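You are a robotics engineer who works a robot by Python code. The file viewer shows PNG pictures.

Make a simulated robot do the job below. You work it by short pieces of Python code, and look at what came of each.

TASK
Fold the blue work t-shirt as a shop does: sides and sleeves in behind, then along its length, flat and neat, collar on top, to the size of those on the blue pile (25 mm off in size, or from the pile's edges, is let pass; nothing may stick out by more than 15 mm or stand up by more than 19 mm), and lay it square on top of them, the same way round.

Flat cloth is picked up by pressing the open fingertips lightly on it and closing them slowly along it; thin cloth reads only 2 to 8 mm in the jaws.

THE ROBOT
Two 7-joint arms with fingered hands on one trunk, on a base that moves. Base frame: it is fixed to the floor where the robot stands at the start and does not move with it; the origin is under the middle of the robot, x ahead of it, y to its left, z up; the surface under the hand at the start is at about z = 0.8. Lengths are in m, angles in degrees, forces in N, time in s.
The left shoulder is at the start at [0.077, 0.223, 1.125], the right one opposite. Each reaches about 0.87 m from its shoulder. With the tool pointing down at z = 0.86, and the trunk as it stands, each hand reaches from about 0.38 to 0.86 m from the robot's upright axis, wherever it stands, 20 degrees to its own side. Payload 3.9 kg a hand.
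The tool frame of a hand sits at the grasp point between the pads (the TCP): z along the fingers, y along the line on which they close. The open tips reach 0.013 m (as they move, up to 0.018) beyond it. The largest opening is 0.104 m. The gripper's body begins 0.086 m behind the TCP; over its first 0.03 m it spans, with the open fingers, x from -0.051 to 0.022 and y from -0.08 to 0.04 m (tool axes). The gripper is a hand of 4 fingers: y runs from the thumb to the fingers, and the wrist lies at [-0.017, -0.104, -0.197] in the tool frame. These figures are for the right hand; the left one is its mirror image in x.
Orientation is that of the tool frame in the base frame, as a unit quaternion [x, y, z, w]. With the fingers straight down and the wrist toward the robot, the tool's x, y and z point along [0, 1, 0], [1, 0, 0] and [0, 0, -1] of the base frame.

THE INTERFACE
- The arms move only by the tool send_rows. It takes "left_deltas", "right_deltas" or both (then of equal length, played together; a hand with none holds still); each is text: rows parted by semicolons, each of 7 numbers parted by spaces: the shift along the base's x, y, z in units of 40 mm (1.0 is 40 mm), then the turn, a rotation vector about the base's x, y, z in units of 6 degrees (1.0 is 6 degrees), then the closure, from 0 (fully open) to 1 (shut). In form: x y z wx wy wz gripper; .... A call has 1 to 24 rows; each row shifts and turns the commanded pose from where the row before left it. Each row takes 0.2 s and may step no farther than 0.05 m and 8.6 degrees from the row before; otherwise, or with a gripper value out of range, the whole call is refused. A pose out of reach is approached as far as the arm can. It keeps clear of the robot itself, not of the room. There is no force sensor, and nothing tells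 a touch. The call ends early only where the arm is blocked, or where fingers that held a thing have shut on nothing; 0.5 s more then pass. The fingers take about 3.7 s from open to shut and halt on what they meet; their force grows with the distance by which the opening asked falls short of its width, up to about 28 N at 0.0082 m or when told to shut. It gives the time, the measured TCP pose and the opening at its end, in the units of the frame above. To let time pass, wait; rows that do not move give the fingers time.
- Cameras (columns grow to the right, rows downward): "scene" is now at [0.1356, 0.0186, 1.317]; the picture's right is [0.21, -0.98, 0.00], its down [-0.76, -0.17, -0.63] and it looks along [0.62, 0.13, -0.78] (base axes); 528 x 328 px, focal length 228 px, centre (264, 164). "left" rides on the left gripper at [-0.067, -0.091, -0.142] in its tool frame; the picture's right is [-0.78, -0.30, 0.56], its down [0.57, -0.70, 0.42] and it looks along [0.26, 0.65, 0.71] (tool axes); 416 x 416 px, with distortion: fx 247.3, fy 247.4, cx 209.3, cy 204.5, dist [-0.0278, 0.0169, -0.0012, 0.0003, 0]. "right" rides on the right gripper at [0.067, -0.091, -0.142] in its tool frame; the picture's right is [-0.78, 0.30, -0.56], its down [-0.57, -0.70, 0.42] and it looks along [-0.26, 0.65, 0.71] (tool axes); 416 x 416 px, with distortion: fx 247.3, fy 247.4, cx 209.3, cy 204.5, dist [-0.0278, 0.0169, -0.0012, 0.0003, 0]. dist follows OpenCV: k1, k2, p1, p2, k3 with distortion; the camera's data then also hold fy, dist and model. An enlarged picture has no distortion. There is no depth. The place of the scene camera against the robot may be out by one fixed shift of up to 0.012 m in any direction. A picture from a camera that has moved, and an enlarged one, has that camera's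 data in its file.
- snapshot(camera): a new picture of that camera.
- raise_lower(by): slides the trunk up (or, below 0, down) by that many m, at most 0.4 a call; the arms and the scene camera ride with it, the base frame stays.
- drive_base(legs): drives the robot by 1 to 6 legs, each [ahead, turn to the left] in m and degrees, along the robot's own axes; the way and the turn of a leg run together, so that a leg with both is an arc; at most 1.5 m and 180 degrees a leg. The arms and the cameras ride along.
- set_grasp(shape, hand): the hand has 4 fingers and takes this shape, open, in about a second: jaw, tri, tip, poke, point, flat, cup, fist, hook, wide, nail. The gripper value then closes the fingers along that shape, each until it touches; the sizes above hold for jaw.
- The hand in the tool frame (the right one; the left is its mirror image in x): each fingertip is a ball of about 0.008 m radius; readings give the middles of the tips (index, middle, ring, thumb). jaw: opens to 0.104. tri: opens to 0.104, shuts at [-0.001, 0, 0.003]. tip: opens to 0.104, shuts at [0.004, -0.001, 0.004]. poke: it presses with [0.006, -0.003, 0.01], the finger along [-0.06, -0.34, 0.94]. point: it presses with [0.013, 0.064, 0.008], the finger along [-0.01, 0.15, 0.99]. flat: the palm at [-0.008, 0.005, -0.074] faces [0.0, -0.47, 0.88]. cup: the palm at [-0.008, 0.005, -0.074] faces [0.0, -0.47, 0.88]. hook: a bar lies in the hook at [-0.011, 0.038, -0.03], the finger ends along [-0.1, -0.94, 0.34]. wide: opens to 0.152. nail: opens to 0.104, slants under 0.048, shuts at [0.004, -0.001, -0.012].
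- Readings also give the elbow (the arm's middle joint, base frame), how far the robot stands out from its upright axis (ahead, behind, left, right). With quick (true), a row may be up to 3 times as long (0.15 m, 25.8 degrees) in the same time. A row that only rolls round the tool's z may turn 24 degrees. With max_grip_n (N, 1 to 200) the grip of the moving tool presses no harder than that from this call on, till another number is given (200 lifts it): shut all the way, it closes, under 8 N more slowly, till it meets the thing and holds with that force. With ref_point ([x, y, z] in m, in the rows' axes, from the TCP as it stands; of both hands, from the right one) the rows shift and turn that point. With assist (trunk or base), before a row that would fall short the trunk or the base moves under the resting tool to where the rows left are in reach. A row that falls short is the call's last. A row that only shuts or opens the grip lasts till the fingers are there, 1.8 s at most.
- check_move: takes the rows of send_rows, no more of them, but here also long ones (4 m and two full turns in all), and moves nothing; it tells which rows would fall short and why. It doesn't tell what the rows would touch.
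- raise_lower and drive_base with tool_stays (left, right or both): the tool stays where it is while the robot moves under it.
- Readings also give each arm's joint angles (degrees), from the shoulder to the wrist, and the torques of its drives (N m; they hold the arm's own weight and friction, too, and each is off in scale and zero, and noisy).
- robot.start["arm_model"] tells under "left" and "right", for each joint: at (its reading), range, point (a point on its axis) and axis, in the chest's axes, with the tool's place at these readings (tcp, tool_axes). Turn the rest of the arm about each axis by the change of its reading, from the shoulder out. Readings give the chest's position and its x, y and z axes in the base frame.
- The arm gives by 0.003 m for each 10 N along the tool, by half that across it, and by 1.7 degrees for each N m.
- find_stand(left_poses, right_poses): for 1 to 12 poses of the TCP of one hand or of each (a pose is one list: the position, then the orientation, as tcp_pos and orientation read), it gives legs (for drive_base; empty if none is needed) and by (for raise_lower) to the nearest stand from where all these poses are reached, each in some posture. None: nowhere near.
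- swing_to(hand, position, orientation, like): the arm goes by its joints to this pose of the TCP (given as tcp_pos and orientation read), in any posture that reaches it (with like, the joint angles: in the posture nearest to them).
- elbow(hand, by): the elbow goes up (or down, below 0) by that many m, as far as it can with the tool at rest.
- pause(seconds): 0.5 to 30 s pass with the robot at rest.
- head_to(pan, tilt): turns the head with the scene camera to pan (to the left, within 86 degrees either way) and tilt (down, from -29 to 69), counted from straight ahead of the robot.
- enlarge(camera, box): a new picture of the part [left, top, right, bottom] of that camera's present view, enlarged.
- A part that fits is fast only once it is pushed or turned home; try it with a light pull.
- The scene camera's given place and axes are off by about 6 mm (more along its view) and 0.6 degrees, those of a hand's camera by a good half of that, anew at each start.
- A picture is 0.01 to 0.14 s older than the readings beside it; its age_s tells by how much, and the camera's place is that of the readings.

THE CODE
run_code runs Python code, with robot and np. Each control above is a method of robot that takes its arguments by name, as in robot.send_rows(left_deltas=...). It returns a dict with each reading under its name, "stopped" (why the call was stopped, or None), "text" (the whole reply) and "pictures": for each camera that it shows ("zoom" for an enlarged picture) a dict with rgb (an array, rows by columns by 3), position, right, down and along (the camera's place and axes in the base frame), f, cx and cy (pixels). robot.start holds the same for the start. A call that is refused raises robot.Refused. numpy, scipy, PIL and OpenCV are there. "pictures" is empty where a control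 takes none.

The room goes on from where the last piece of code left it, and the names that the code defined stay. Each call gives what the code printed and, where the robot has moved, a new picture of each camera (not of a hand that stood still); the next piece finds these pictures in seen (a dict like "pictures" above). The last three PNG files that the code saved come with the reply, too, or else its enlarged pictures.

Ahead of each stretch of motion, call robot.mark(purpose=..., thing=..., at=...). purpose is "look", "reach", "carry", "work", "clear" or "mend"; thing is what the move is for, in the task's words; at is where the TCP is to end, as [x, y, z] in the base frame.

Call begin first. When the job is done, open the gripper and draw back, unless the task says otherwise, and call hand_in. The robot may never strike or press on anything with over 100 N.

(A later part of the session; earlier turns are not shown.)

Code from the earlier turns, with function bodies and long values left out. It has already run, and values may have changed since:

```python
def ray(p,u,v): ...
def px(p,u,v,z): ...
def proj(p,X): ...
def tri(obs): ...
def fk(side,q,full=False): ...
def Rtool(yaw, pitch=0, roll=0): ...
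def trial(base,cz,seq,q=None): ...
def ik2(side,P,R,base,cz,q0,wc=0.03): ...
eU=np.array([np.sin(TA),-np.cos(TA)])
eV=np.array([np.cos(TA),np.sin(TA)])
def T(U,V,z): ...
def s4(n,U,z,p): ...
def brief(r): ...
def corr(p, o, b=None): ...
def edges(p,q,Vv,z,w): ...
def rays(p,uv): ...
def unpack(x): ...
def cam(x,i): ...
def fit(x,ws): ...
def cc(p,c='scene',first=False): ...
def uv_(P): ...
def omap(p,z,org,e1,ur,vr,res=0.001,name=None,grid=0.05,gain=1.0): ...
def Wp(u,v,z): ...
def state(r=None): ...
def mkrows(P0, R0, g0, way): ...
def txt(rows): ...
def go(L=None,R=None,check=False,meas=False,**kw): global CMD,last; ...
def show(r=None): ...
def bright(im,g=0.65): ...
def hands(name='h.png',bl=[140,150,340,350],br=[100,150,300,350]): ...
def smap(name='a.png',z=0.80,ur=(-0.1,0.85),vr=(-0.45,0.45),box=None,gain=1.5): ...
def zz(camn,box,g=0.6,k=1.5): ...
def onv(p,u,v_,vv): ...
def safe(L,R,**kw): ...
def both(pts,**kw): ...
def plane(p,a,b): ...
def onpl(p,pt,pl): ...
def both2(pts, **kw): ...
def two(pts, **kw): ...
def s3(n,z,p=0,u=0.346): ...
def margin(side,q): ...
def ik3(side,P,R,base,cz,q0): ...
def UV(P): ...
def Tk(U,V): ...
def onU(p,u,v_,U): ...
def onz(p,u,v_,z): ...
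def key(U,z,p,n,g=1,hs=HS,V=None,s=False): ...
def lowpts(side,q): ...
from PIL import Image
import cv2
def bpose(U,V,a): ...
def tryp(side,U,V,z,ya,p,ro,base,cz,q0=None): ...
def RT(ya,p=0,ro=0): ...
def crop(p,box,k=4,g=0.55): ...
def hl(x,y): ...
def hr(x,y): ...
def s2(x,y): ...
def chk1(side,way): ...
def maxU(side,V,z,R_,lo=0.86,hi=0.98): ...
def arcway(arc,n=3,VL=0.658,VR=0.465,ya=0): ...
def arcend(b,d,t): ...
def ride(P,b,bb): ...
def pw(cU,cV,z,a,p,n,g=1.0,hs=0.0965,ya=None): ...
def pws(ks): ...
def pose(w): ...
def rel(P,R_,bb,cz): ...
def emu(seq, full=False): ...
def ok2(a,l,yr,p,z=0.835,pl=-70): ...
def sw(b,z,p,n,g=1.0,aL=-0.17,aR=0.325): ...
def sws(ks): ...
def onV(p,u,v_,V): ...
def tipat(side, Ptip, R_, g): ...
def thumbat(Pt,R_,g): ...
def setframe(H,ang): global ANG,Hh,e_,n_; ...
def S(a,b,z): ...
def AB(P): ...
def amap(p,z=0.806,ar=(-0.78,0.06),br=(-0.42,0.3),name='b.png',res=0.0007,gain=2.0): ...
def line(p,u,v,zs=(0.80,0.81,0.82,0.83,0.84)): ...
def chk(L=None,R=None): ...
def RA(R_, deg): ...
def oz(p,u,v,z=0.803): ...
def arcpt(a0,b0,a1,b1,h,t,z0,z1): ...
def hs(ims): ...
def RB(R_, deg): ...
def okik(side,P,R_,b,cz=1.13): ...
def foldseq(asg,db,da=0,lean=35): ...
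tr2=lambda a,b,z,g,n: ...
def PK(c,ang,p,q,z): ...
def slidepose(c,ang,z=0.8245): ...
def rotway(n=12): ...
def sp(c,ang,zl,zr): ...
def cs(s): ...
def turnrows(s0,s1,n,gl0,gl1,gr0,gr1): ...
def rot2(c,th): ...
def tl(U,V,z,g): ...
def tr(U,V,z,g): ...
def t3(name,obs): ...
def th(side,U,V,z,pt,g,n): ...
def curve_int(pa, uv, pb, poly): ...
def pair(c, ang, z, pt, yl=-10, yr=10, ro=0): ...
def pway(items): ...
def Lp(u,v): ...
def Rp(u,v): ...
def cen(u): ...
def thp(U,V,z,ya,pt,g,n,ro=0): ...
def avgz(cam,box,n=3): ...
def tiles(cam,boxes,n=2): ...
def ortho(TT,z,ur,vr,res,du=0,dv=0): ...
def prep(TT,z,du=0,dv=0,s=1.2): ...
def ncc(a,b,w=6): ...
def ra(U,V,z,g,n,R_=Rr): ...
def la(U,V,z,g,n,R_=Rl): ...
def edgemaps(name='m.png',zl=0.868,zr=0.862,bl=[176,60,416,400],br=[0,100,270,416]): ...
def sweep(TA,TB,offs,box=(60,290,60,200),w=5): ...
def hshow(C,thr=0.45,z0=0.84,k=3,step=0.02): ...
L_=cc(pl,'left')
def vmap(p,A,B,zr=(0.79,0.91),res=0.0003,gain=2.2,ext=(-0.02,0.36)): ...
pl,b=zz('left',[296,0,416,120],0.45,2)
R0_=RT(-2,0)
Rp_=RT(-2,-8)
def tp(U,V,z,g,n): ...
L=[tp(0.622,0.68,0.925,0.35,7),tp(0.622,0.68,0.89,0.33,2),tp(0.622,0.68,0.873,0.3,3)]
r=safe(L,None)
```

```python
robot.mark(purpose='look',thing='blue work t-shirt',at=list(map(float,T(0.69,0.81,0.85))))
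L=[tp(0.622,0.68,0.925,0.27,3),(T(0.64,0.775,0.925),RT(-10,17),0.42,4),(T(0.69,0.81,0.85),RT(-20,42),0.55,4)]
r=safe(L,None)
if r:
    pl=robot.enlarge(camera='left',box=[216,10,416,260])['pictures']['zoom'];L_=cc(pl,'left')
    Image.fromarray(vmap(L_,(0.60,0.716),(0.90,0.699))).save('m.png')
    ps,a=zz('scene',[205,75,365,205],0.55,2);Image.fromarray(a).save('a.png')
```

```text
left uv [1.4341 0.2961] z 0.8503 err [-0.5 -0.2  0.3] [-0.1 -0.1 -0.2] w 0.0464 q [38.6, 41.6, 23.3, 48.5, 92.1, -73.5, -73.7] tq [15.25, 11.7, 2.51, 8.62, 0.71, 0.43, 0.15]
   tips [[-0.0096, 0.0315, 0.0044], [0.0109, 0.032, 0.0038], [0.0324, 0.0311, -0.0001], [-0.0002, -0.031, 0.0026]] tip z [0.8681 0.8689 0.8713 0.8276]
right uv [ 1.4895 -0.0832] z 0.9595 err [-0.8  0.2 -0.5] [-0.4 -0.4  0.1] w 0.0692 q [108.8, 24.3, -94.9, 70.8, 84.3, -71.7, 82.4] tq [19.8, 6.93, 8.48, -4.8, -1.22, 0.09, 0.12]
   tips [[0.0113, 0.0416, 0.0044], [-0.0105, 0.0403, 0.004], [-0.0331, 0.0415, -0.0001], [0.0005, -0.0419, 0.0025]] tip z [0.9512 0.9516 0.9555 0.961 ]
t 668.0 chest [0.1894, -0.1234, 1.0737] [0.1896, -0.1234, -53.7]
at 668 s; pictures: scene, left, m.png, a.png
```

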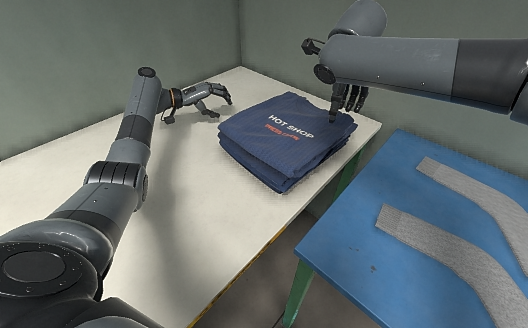

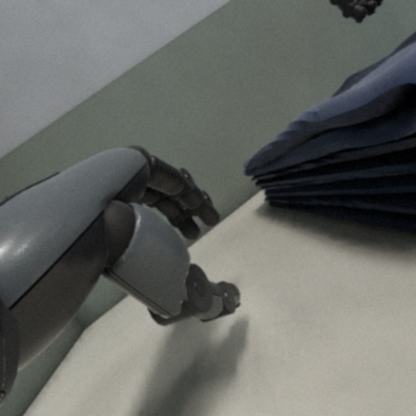

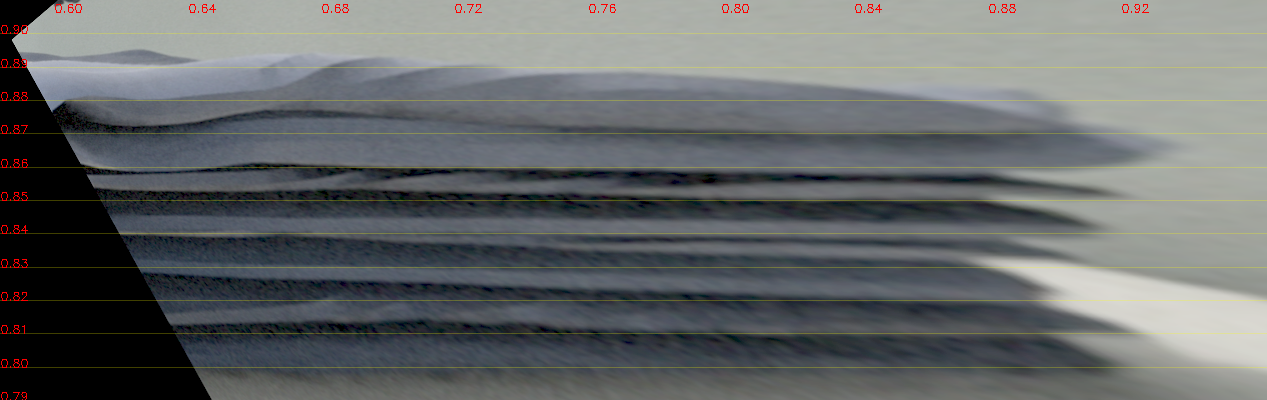

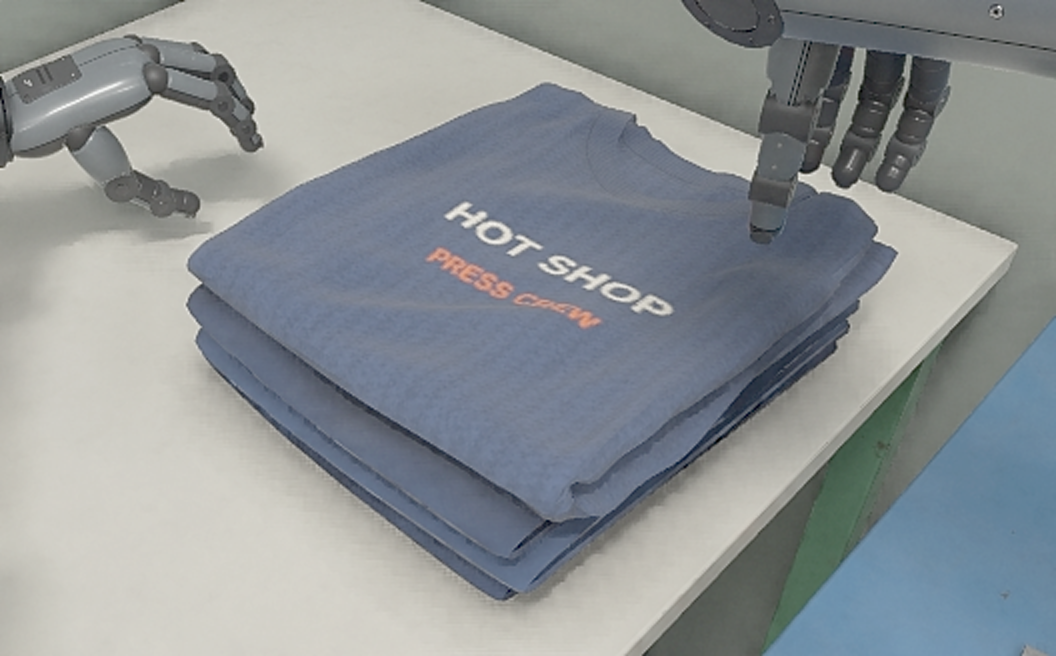

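```python
robot.mark(purpose='work',thing='blue work t-shirt',at=list(map(float,T(0.85,0.455,0.88))))
Rq=RT(4,-5)
def tq(U,V,z,g,n): return (tipat('right',T(U,V,z),Rq,g),Rq,g,n)
R=[tq(0.886,0.452,0.92,0.33,3),tq(0.886,0.452,0.879,0.3,3),tq(0.892,0.452,0.878,0.27,3),tq(0.892,0.452,0.925,0.24,2),(T(0.68,0.43,0.95),RT(3,0),0.22,6)]
L=[(T(0.675,0.78,0.92),RT(-10,22),0.42,5),(T(0.668,0.70,0.95),RT(2,0),0.22,6),(T(0.668,0.70,0.95),RT(2,0),0.22,6)]
r=safe(L,R)
if r:
    L2,R2=edgemaps(bl=[176,60,416,416],br=[0,60,290,416])
    ps,a=zz('scene',[205,75,365,205],0.55,2);Image.fromarray(a).save('a.png')
```

```text
left uv [1.3998 0.1892] z 0.9495 err [-0.6 -0.6 -0.5] [ 0.  -0.1  0.2] w 0.0816 q [38.3, 50.4, -3.5, 94.2, 56.7, -88.8, 2.4] tq [14.91, 9.25, 6.92, 5.06, -0.66, 0.86, 0.06]
   tips [[-0.0106, 0.0479, 0.0043], [0.0107, 0.0479, 0.0036], [0.0347, 0.0478, 0.0007], [0.0005, -0.0493, 0.0029]] tip z [0.9452 0.9459 0.9489 0.9466]
right uv [ 1.3793 -0.0799] z 0.9486 err [-0.5  0.2 -1.4] [-0.1 -0.4  0. ] w 0.0832 q [115.3, 29.3, -96.9, 98.5, 78.7, -78.1, 110.8] tq [16.35, 6.48, 9.51, -4.93, -1.15, -0.33, 0.07]
   tips [[0.0112, 0.048, 0.0039], [-0.0108, 0.0476, 0.0041], [-0.034, 0.0486, -0.0009], [0.0004, -0.0498, 0.0028]] tip z [0.9449 0.9446 0.9495 0.9457]
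t 671.9 chest [0.19, -0.1235, 1.0721] [0.1896, -0.1234, -53.7]
[[0.5807 0.6375 1.0948]] [[0.5836 0.4893 1.0941]]
at 672 s; pictures: scene, right, left, m.png, a.png
```

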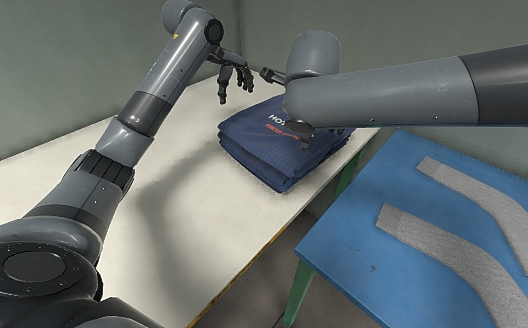

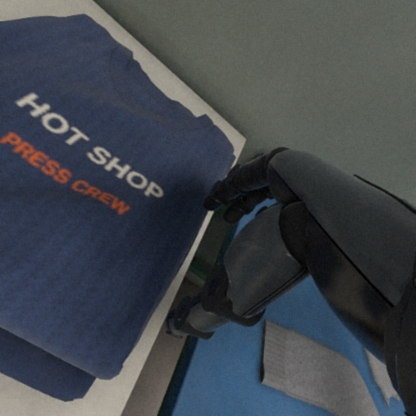

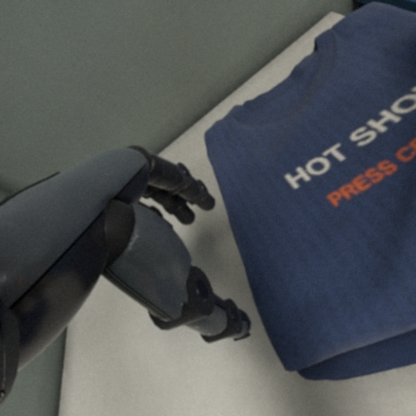

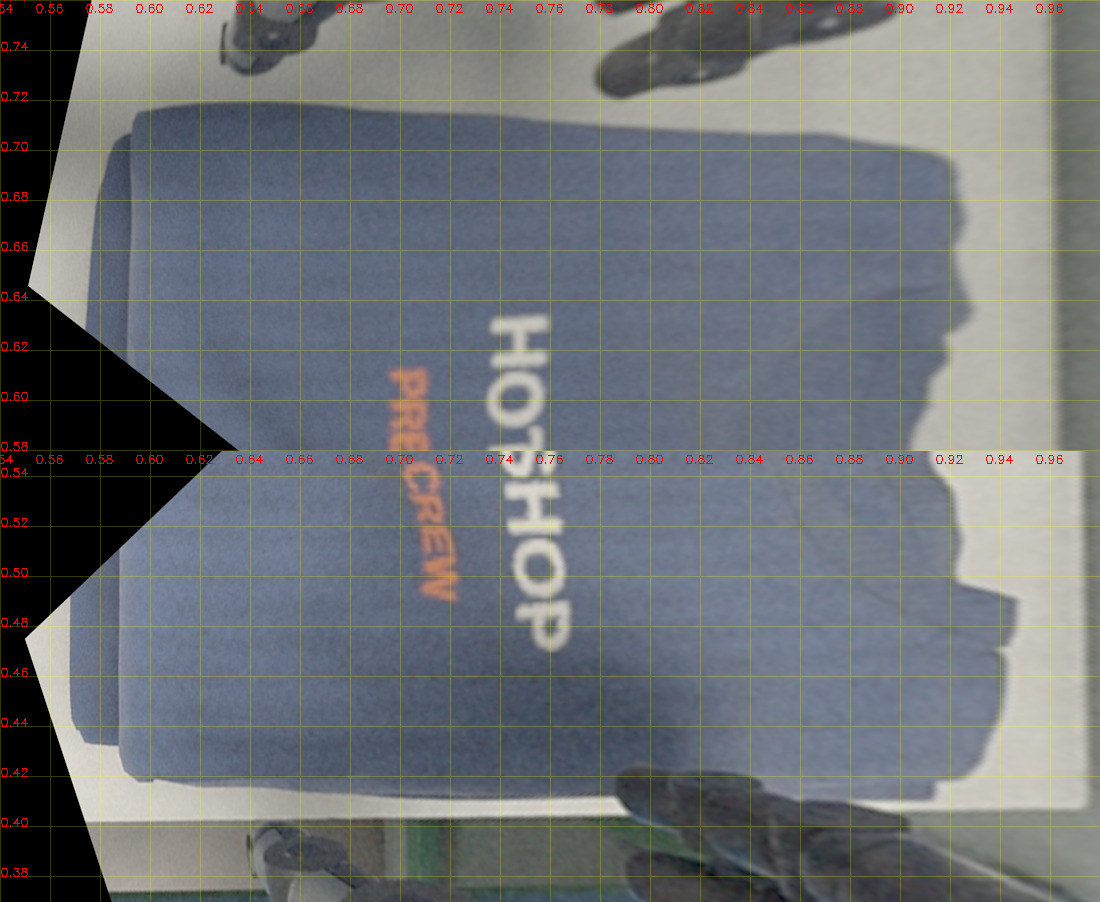

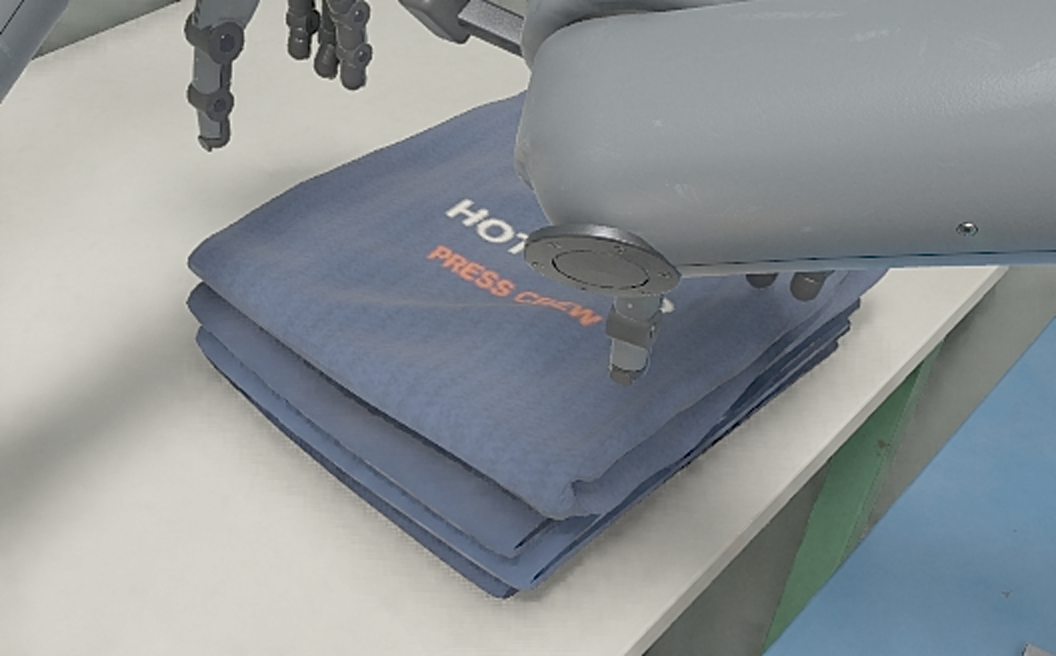

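```python
robot.mark(purpose='work',thing='blue work t-shirt',at=list(map(float,T(0.645,0.684,0.885))))
L=[tp(0.685,0.686,0.91,0.25,2),tp(0.685,0.686,0.876,0.22,3),tp(0.686,0.681,0.875,0.19,3),tp(0.686,0.681,0.93,0.16,2)]
r=safe(L,None)
robot.mark(purpose='clear',thing='blue work t-shirt',at=list(map(float,T(0.60,0.70,1.06))))
r=safe([(T(0.62,0.70,1.06),RT(0,-6),0.0,5)],[(T(0.64,0.40,1.08),RT(10,-6),0.0,5)])
if r:
    pl,b=zz('left',[0,0,416,416],0.45,2);pr,c=zz('right',[0,0,416,416],0.45,2)
    Image.fromarray(np.hstack([b,c])).save('b.png')
    ps,a=zz('scene',[205,75,365,205],0.55,2);Image.fromarray(a).save('a.png')
```

```text
left uv [1.3643 0.1651] z 0.9408 err [-0.3 -1.1 -0.4] [-0.3  0.1 -0.1] w 0.0864 q [37.1, 51.6, -4.1, 99.0, 60.7, -97.1, 2.9] tq [15.28, 8.9, 6.97, 4.14, -0.61, 0.68, 0.0]
   tips [[-0.0123, 0.0514, 0.0039], [0.0122, 0.0517, 0.0037], [0.034, 0.051, 0.0], [-0.0002, -0.0536, 0.0035]] tip z [0.93   0.9301 0.9338 0.9446]
right uv [ 1.3799 -0.08  ] z 0.9483 err [-0.3 -0.3 -1.7] [ 0.2 -0.2  0. ] w 0.0832 q [115.2, 29.3, -96.9, 98.2, 78.9, -78.1, 110.6] tq [17.06, 7.07, 9.3, -4.84, -1.25, -0.22, 0.08]
   tips [[0.0112, 0.048, 0.0039], [-0.0108, 0.0476, 0.0041], [-0.034, 0.0486, -0.0009], [0.0004, -0.0498, 0.0028]] tip z [0.9444 0.9441 0.949  0.9456]
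t 674.4 chest [0.19, -0.1238, 1.0721] [0.1896, -0.1234, -53.7]
left uv [1.3521 0.1948] z 1.0599 err [-0.7 -0.7 -0.1] [ 0.1  0.1 -0.3] w 0.1008 q [50.6, 63.3, -6.3, 92.4, 72.7, -101.4, 4.6] tq [14.58, 8.44, 7.04, 3.56, -0.69, 0.82, 0.0]
   tips [[-0.0116, 0.0547, 0.0041], [0.0112, 0.0595, 0.0039], [0.035, 0.0598, 0.0001], [0.0005, -0.06, 0.0015]] tip z [1.05   1.0496 1.0534 1.0648]
right uv [ 1.3359 -0.1056] z 1.0799 err [-1.   0.1 -0.1] [-0.1 -0.1  0.3] w 0.1012 q [122.7, 39.8, -84.6, 100.8, 94.5, -85.6, 94.8] tq [15.21, 5.89, 9.3, -5.51, -1.17, -0.12, 0.07]
   tips [[0.012, 0.0577, 0.0033], [-0.0103, 0.0601, 0.0045], [-0.0347, 0.0601, 0.0008], [-0.0002, -0.0604, 0.0011]] tip z [1.0707 1.0692 1.0729 1.085 ]
t 675.9 chest [0.1896, -0.1238, 1.0731] [0.1896, -0.1234, -53.7]
at 676 s; pictures: scene, right, left, b.png, a.png
```

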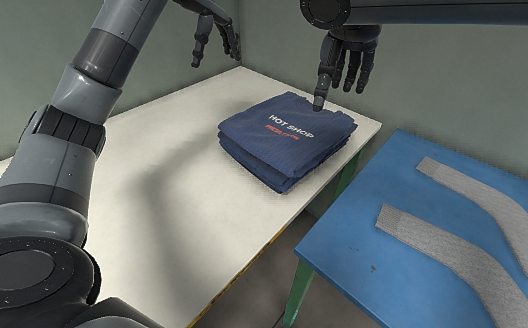

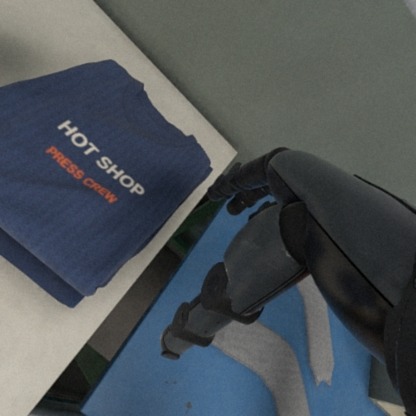

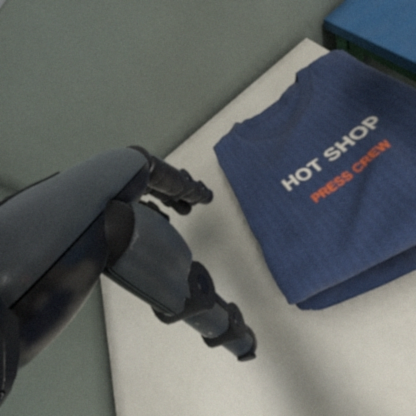

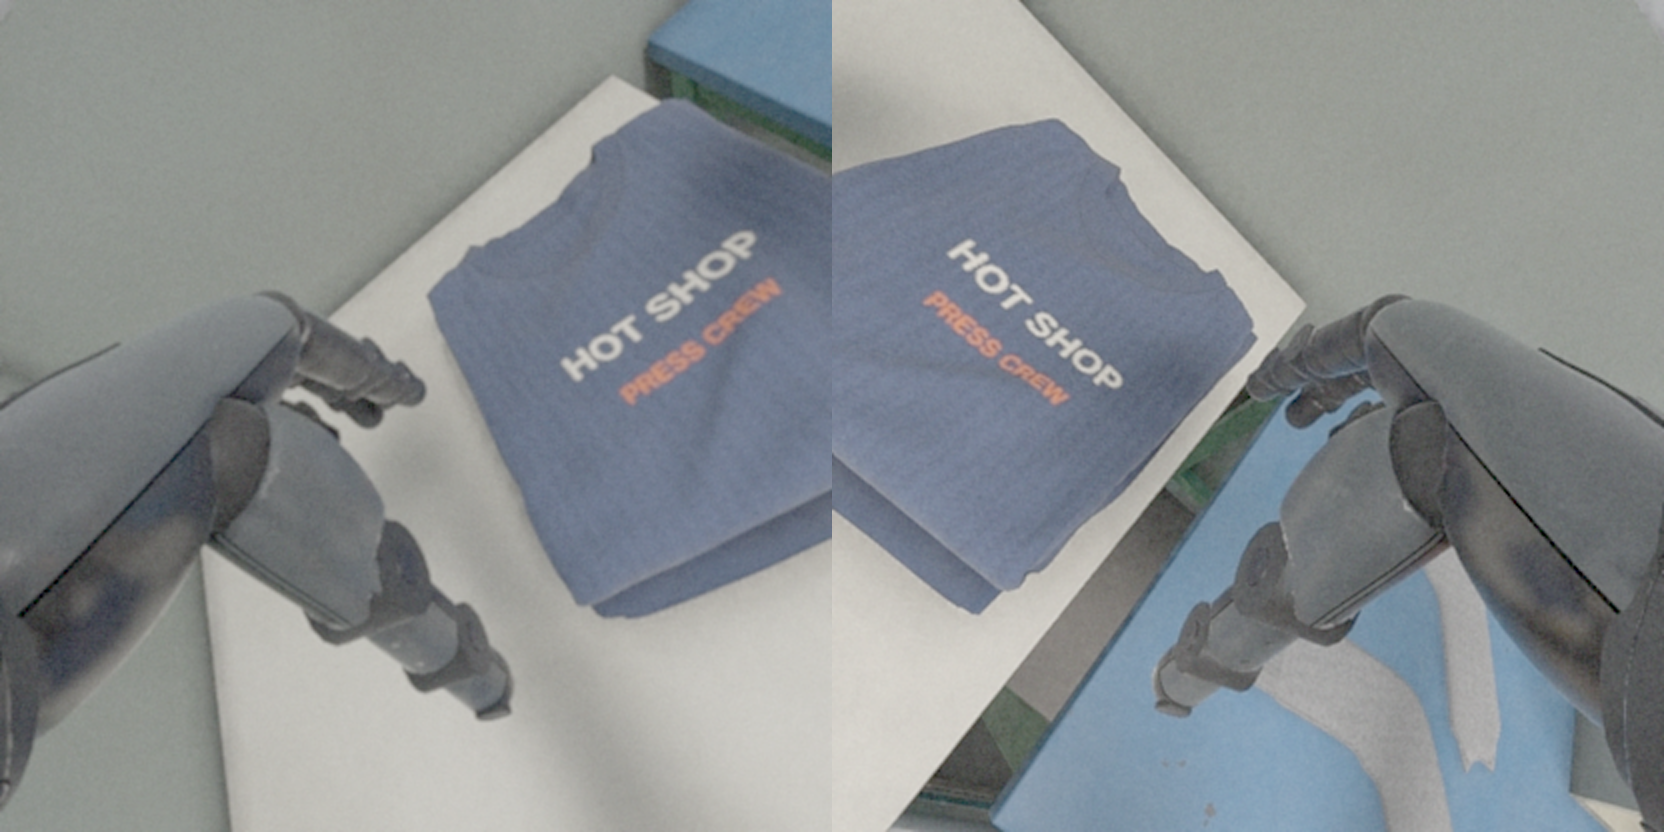

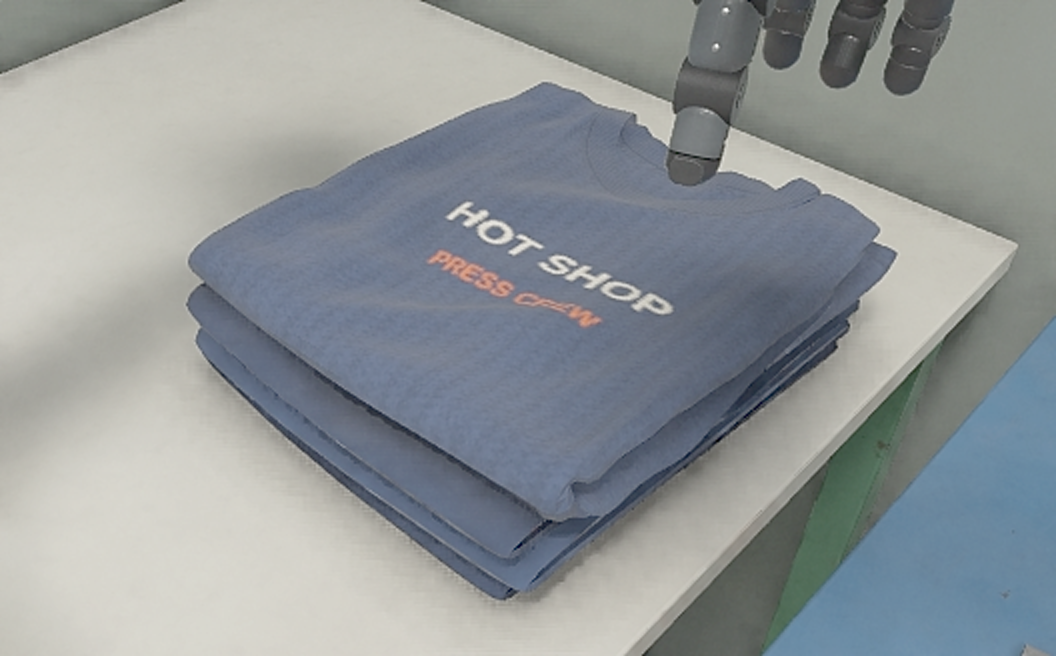

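```python
TL=tiles('left',[[x,y,x+110,y+110] for x in (205,306) for y in (40,125,210)],2)
TR=tiles('right',[[x,y,x+110,y+110] for x in (0,105) for y in (50,130,205)],2)
TS=tiles('scene',[[x,y,x+88,y+55] for x in (212,275) for y in (88,138)],1)
ur=(0.57,0.96);vr=(0.39,0.74);zs=np.arange(0.84,0.90,0.0012)
b1=sweep(TL,TR,[(d,0) for d in (-0.004,-0.003,-0.002,-0.001,0)],box=(80,280,60,300),w=6)
i1=hshow(b1[2],0.42,z0=0.845,k=2,step=0.03)
zs=np.arange(0.86,0.915,0.0012)
b2=sweep(TS,TR,[(0.66*d,-0.75*d) for d in (-0.007,-0.0055,-0.004,-0.0025,-0.001)],box=(80,300,50,240),w=6)
i2=hshow(b2[2],0.42,z0=0.868,k=2,step=0.03)
Image.fromarray(np.hstack([i1,i2])).save('m.png')
L2,R2=edgemaps('e.png',zl=0.878,zr=0.868,bl=[196,30,416,330],br=[0,40,240,330])
p2,a=zz('scene',[300,90,365,135],0.55,2);Image.fromarray(a).save('a.png')
```

```text
left [np.float64(2.83), np.float64(14.29), np.float64(4.69), np.float64(12.84), np.float64(1.94), np.float64(1.97)]
right [np.float64(2.5), np.float64(2.9), np.float64(2.99), np.float64(4.02), np.float64(3.37), np.float64(10.17)]
scene [np.float64(0.0), np.float64(0.0), np.float64(0.0), np.float64(0.0)]
(-0.004, 0) 0.71; (-0.003, 0) 0.808; (-0.002, 0) 0.75; (-0.001, 0) 0.59; (0, 0) 0.458; 
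(-0.00462, 0.00525) 0.479; (-0.00363, 0.004125) 0.569; (-0.00264, 0.003) 0.69; (-0.0016500000000000002, 0.001875) 0.661; (-0.00066, 0.00075) 0.53; 
[[0.5457 0.6415 1.2135]] [[0.5521 0.4495 1.2339]]
at 676 s; pictures: m.png, e.png, a.png
```

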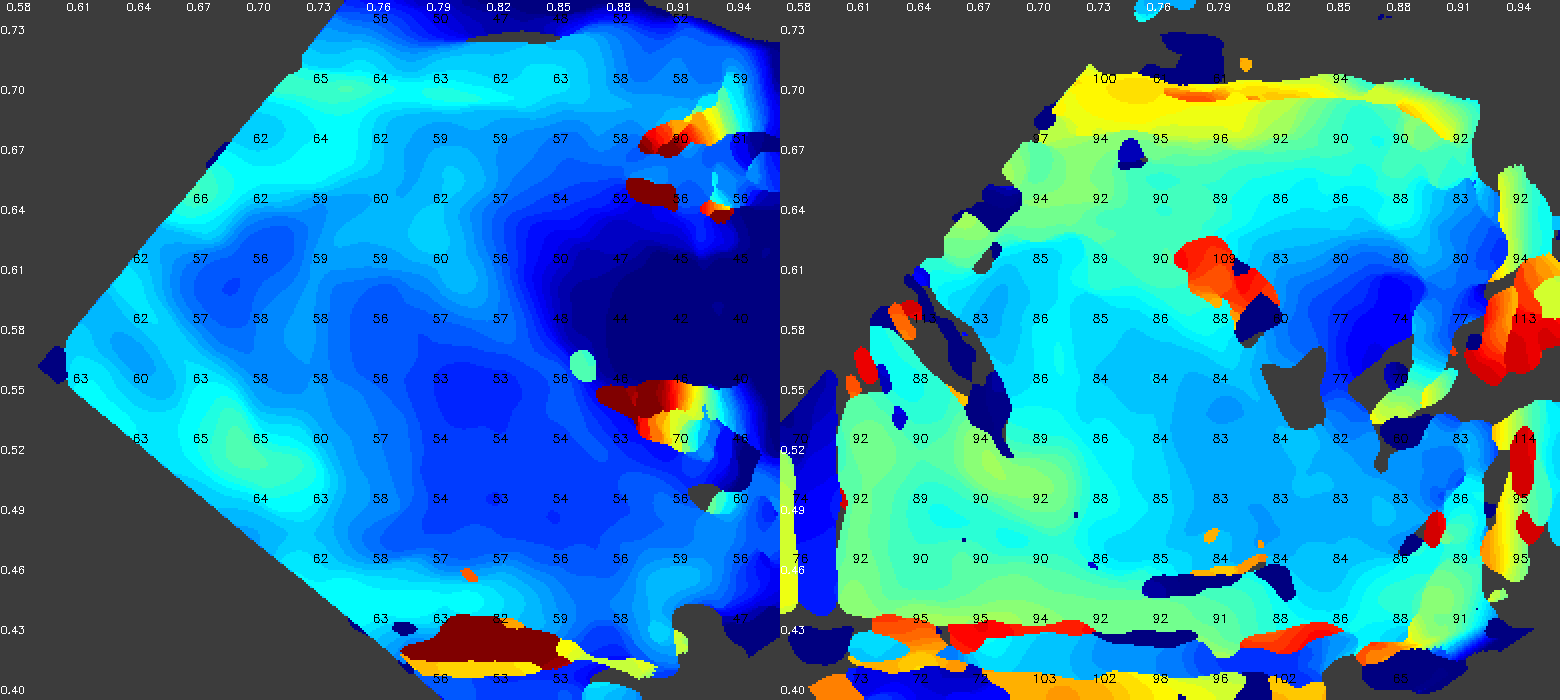

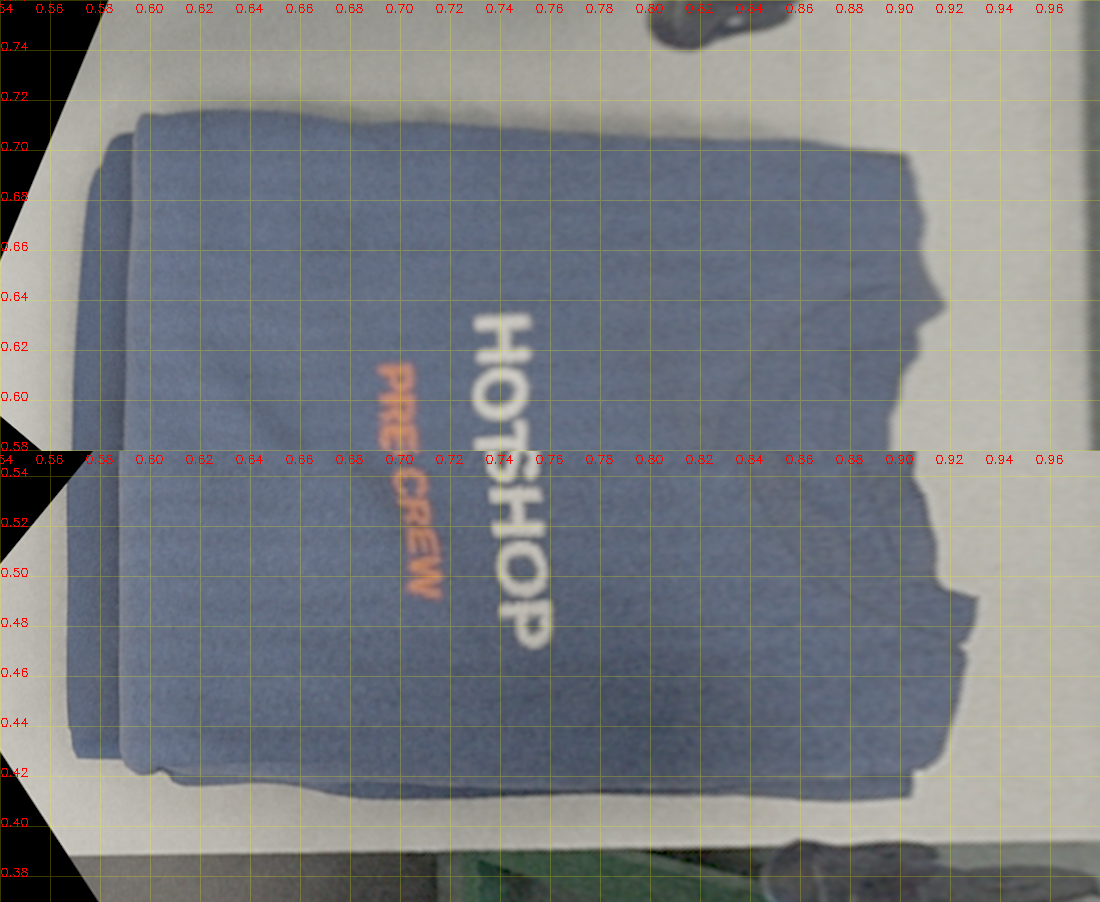

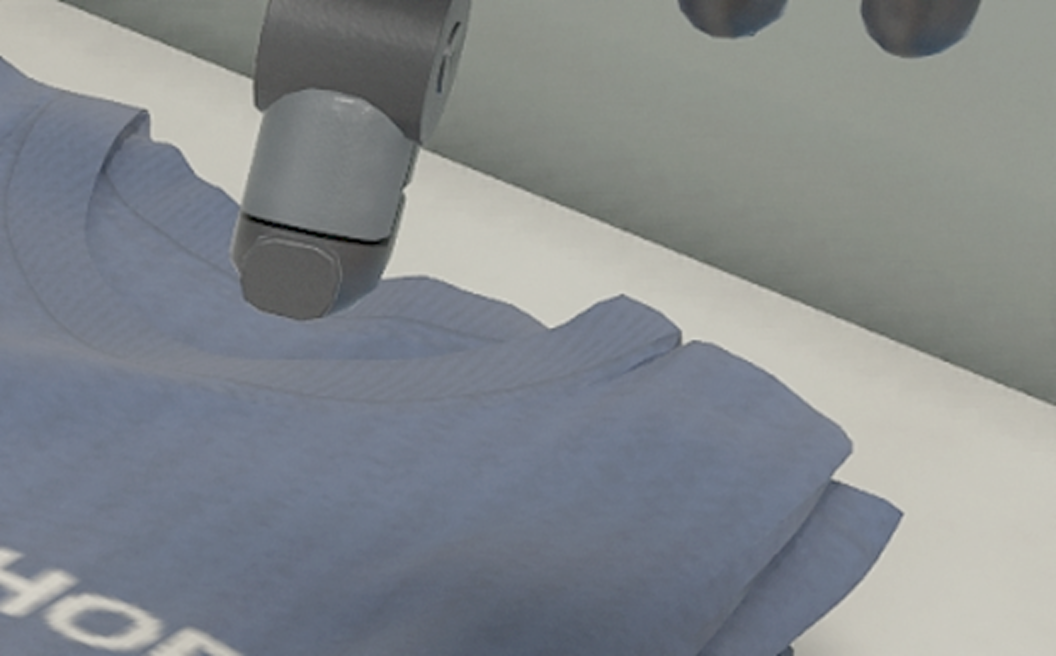

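Request:
hand_in()

```text
Handed in.
```

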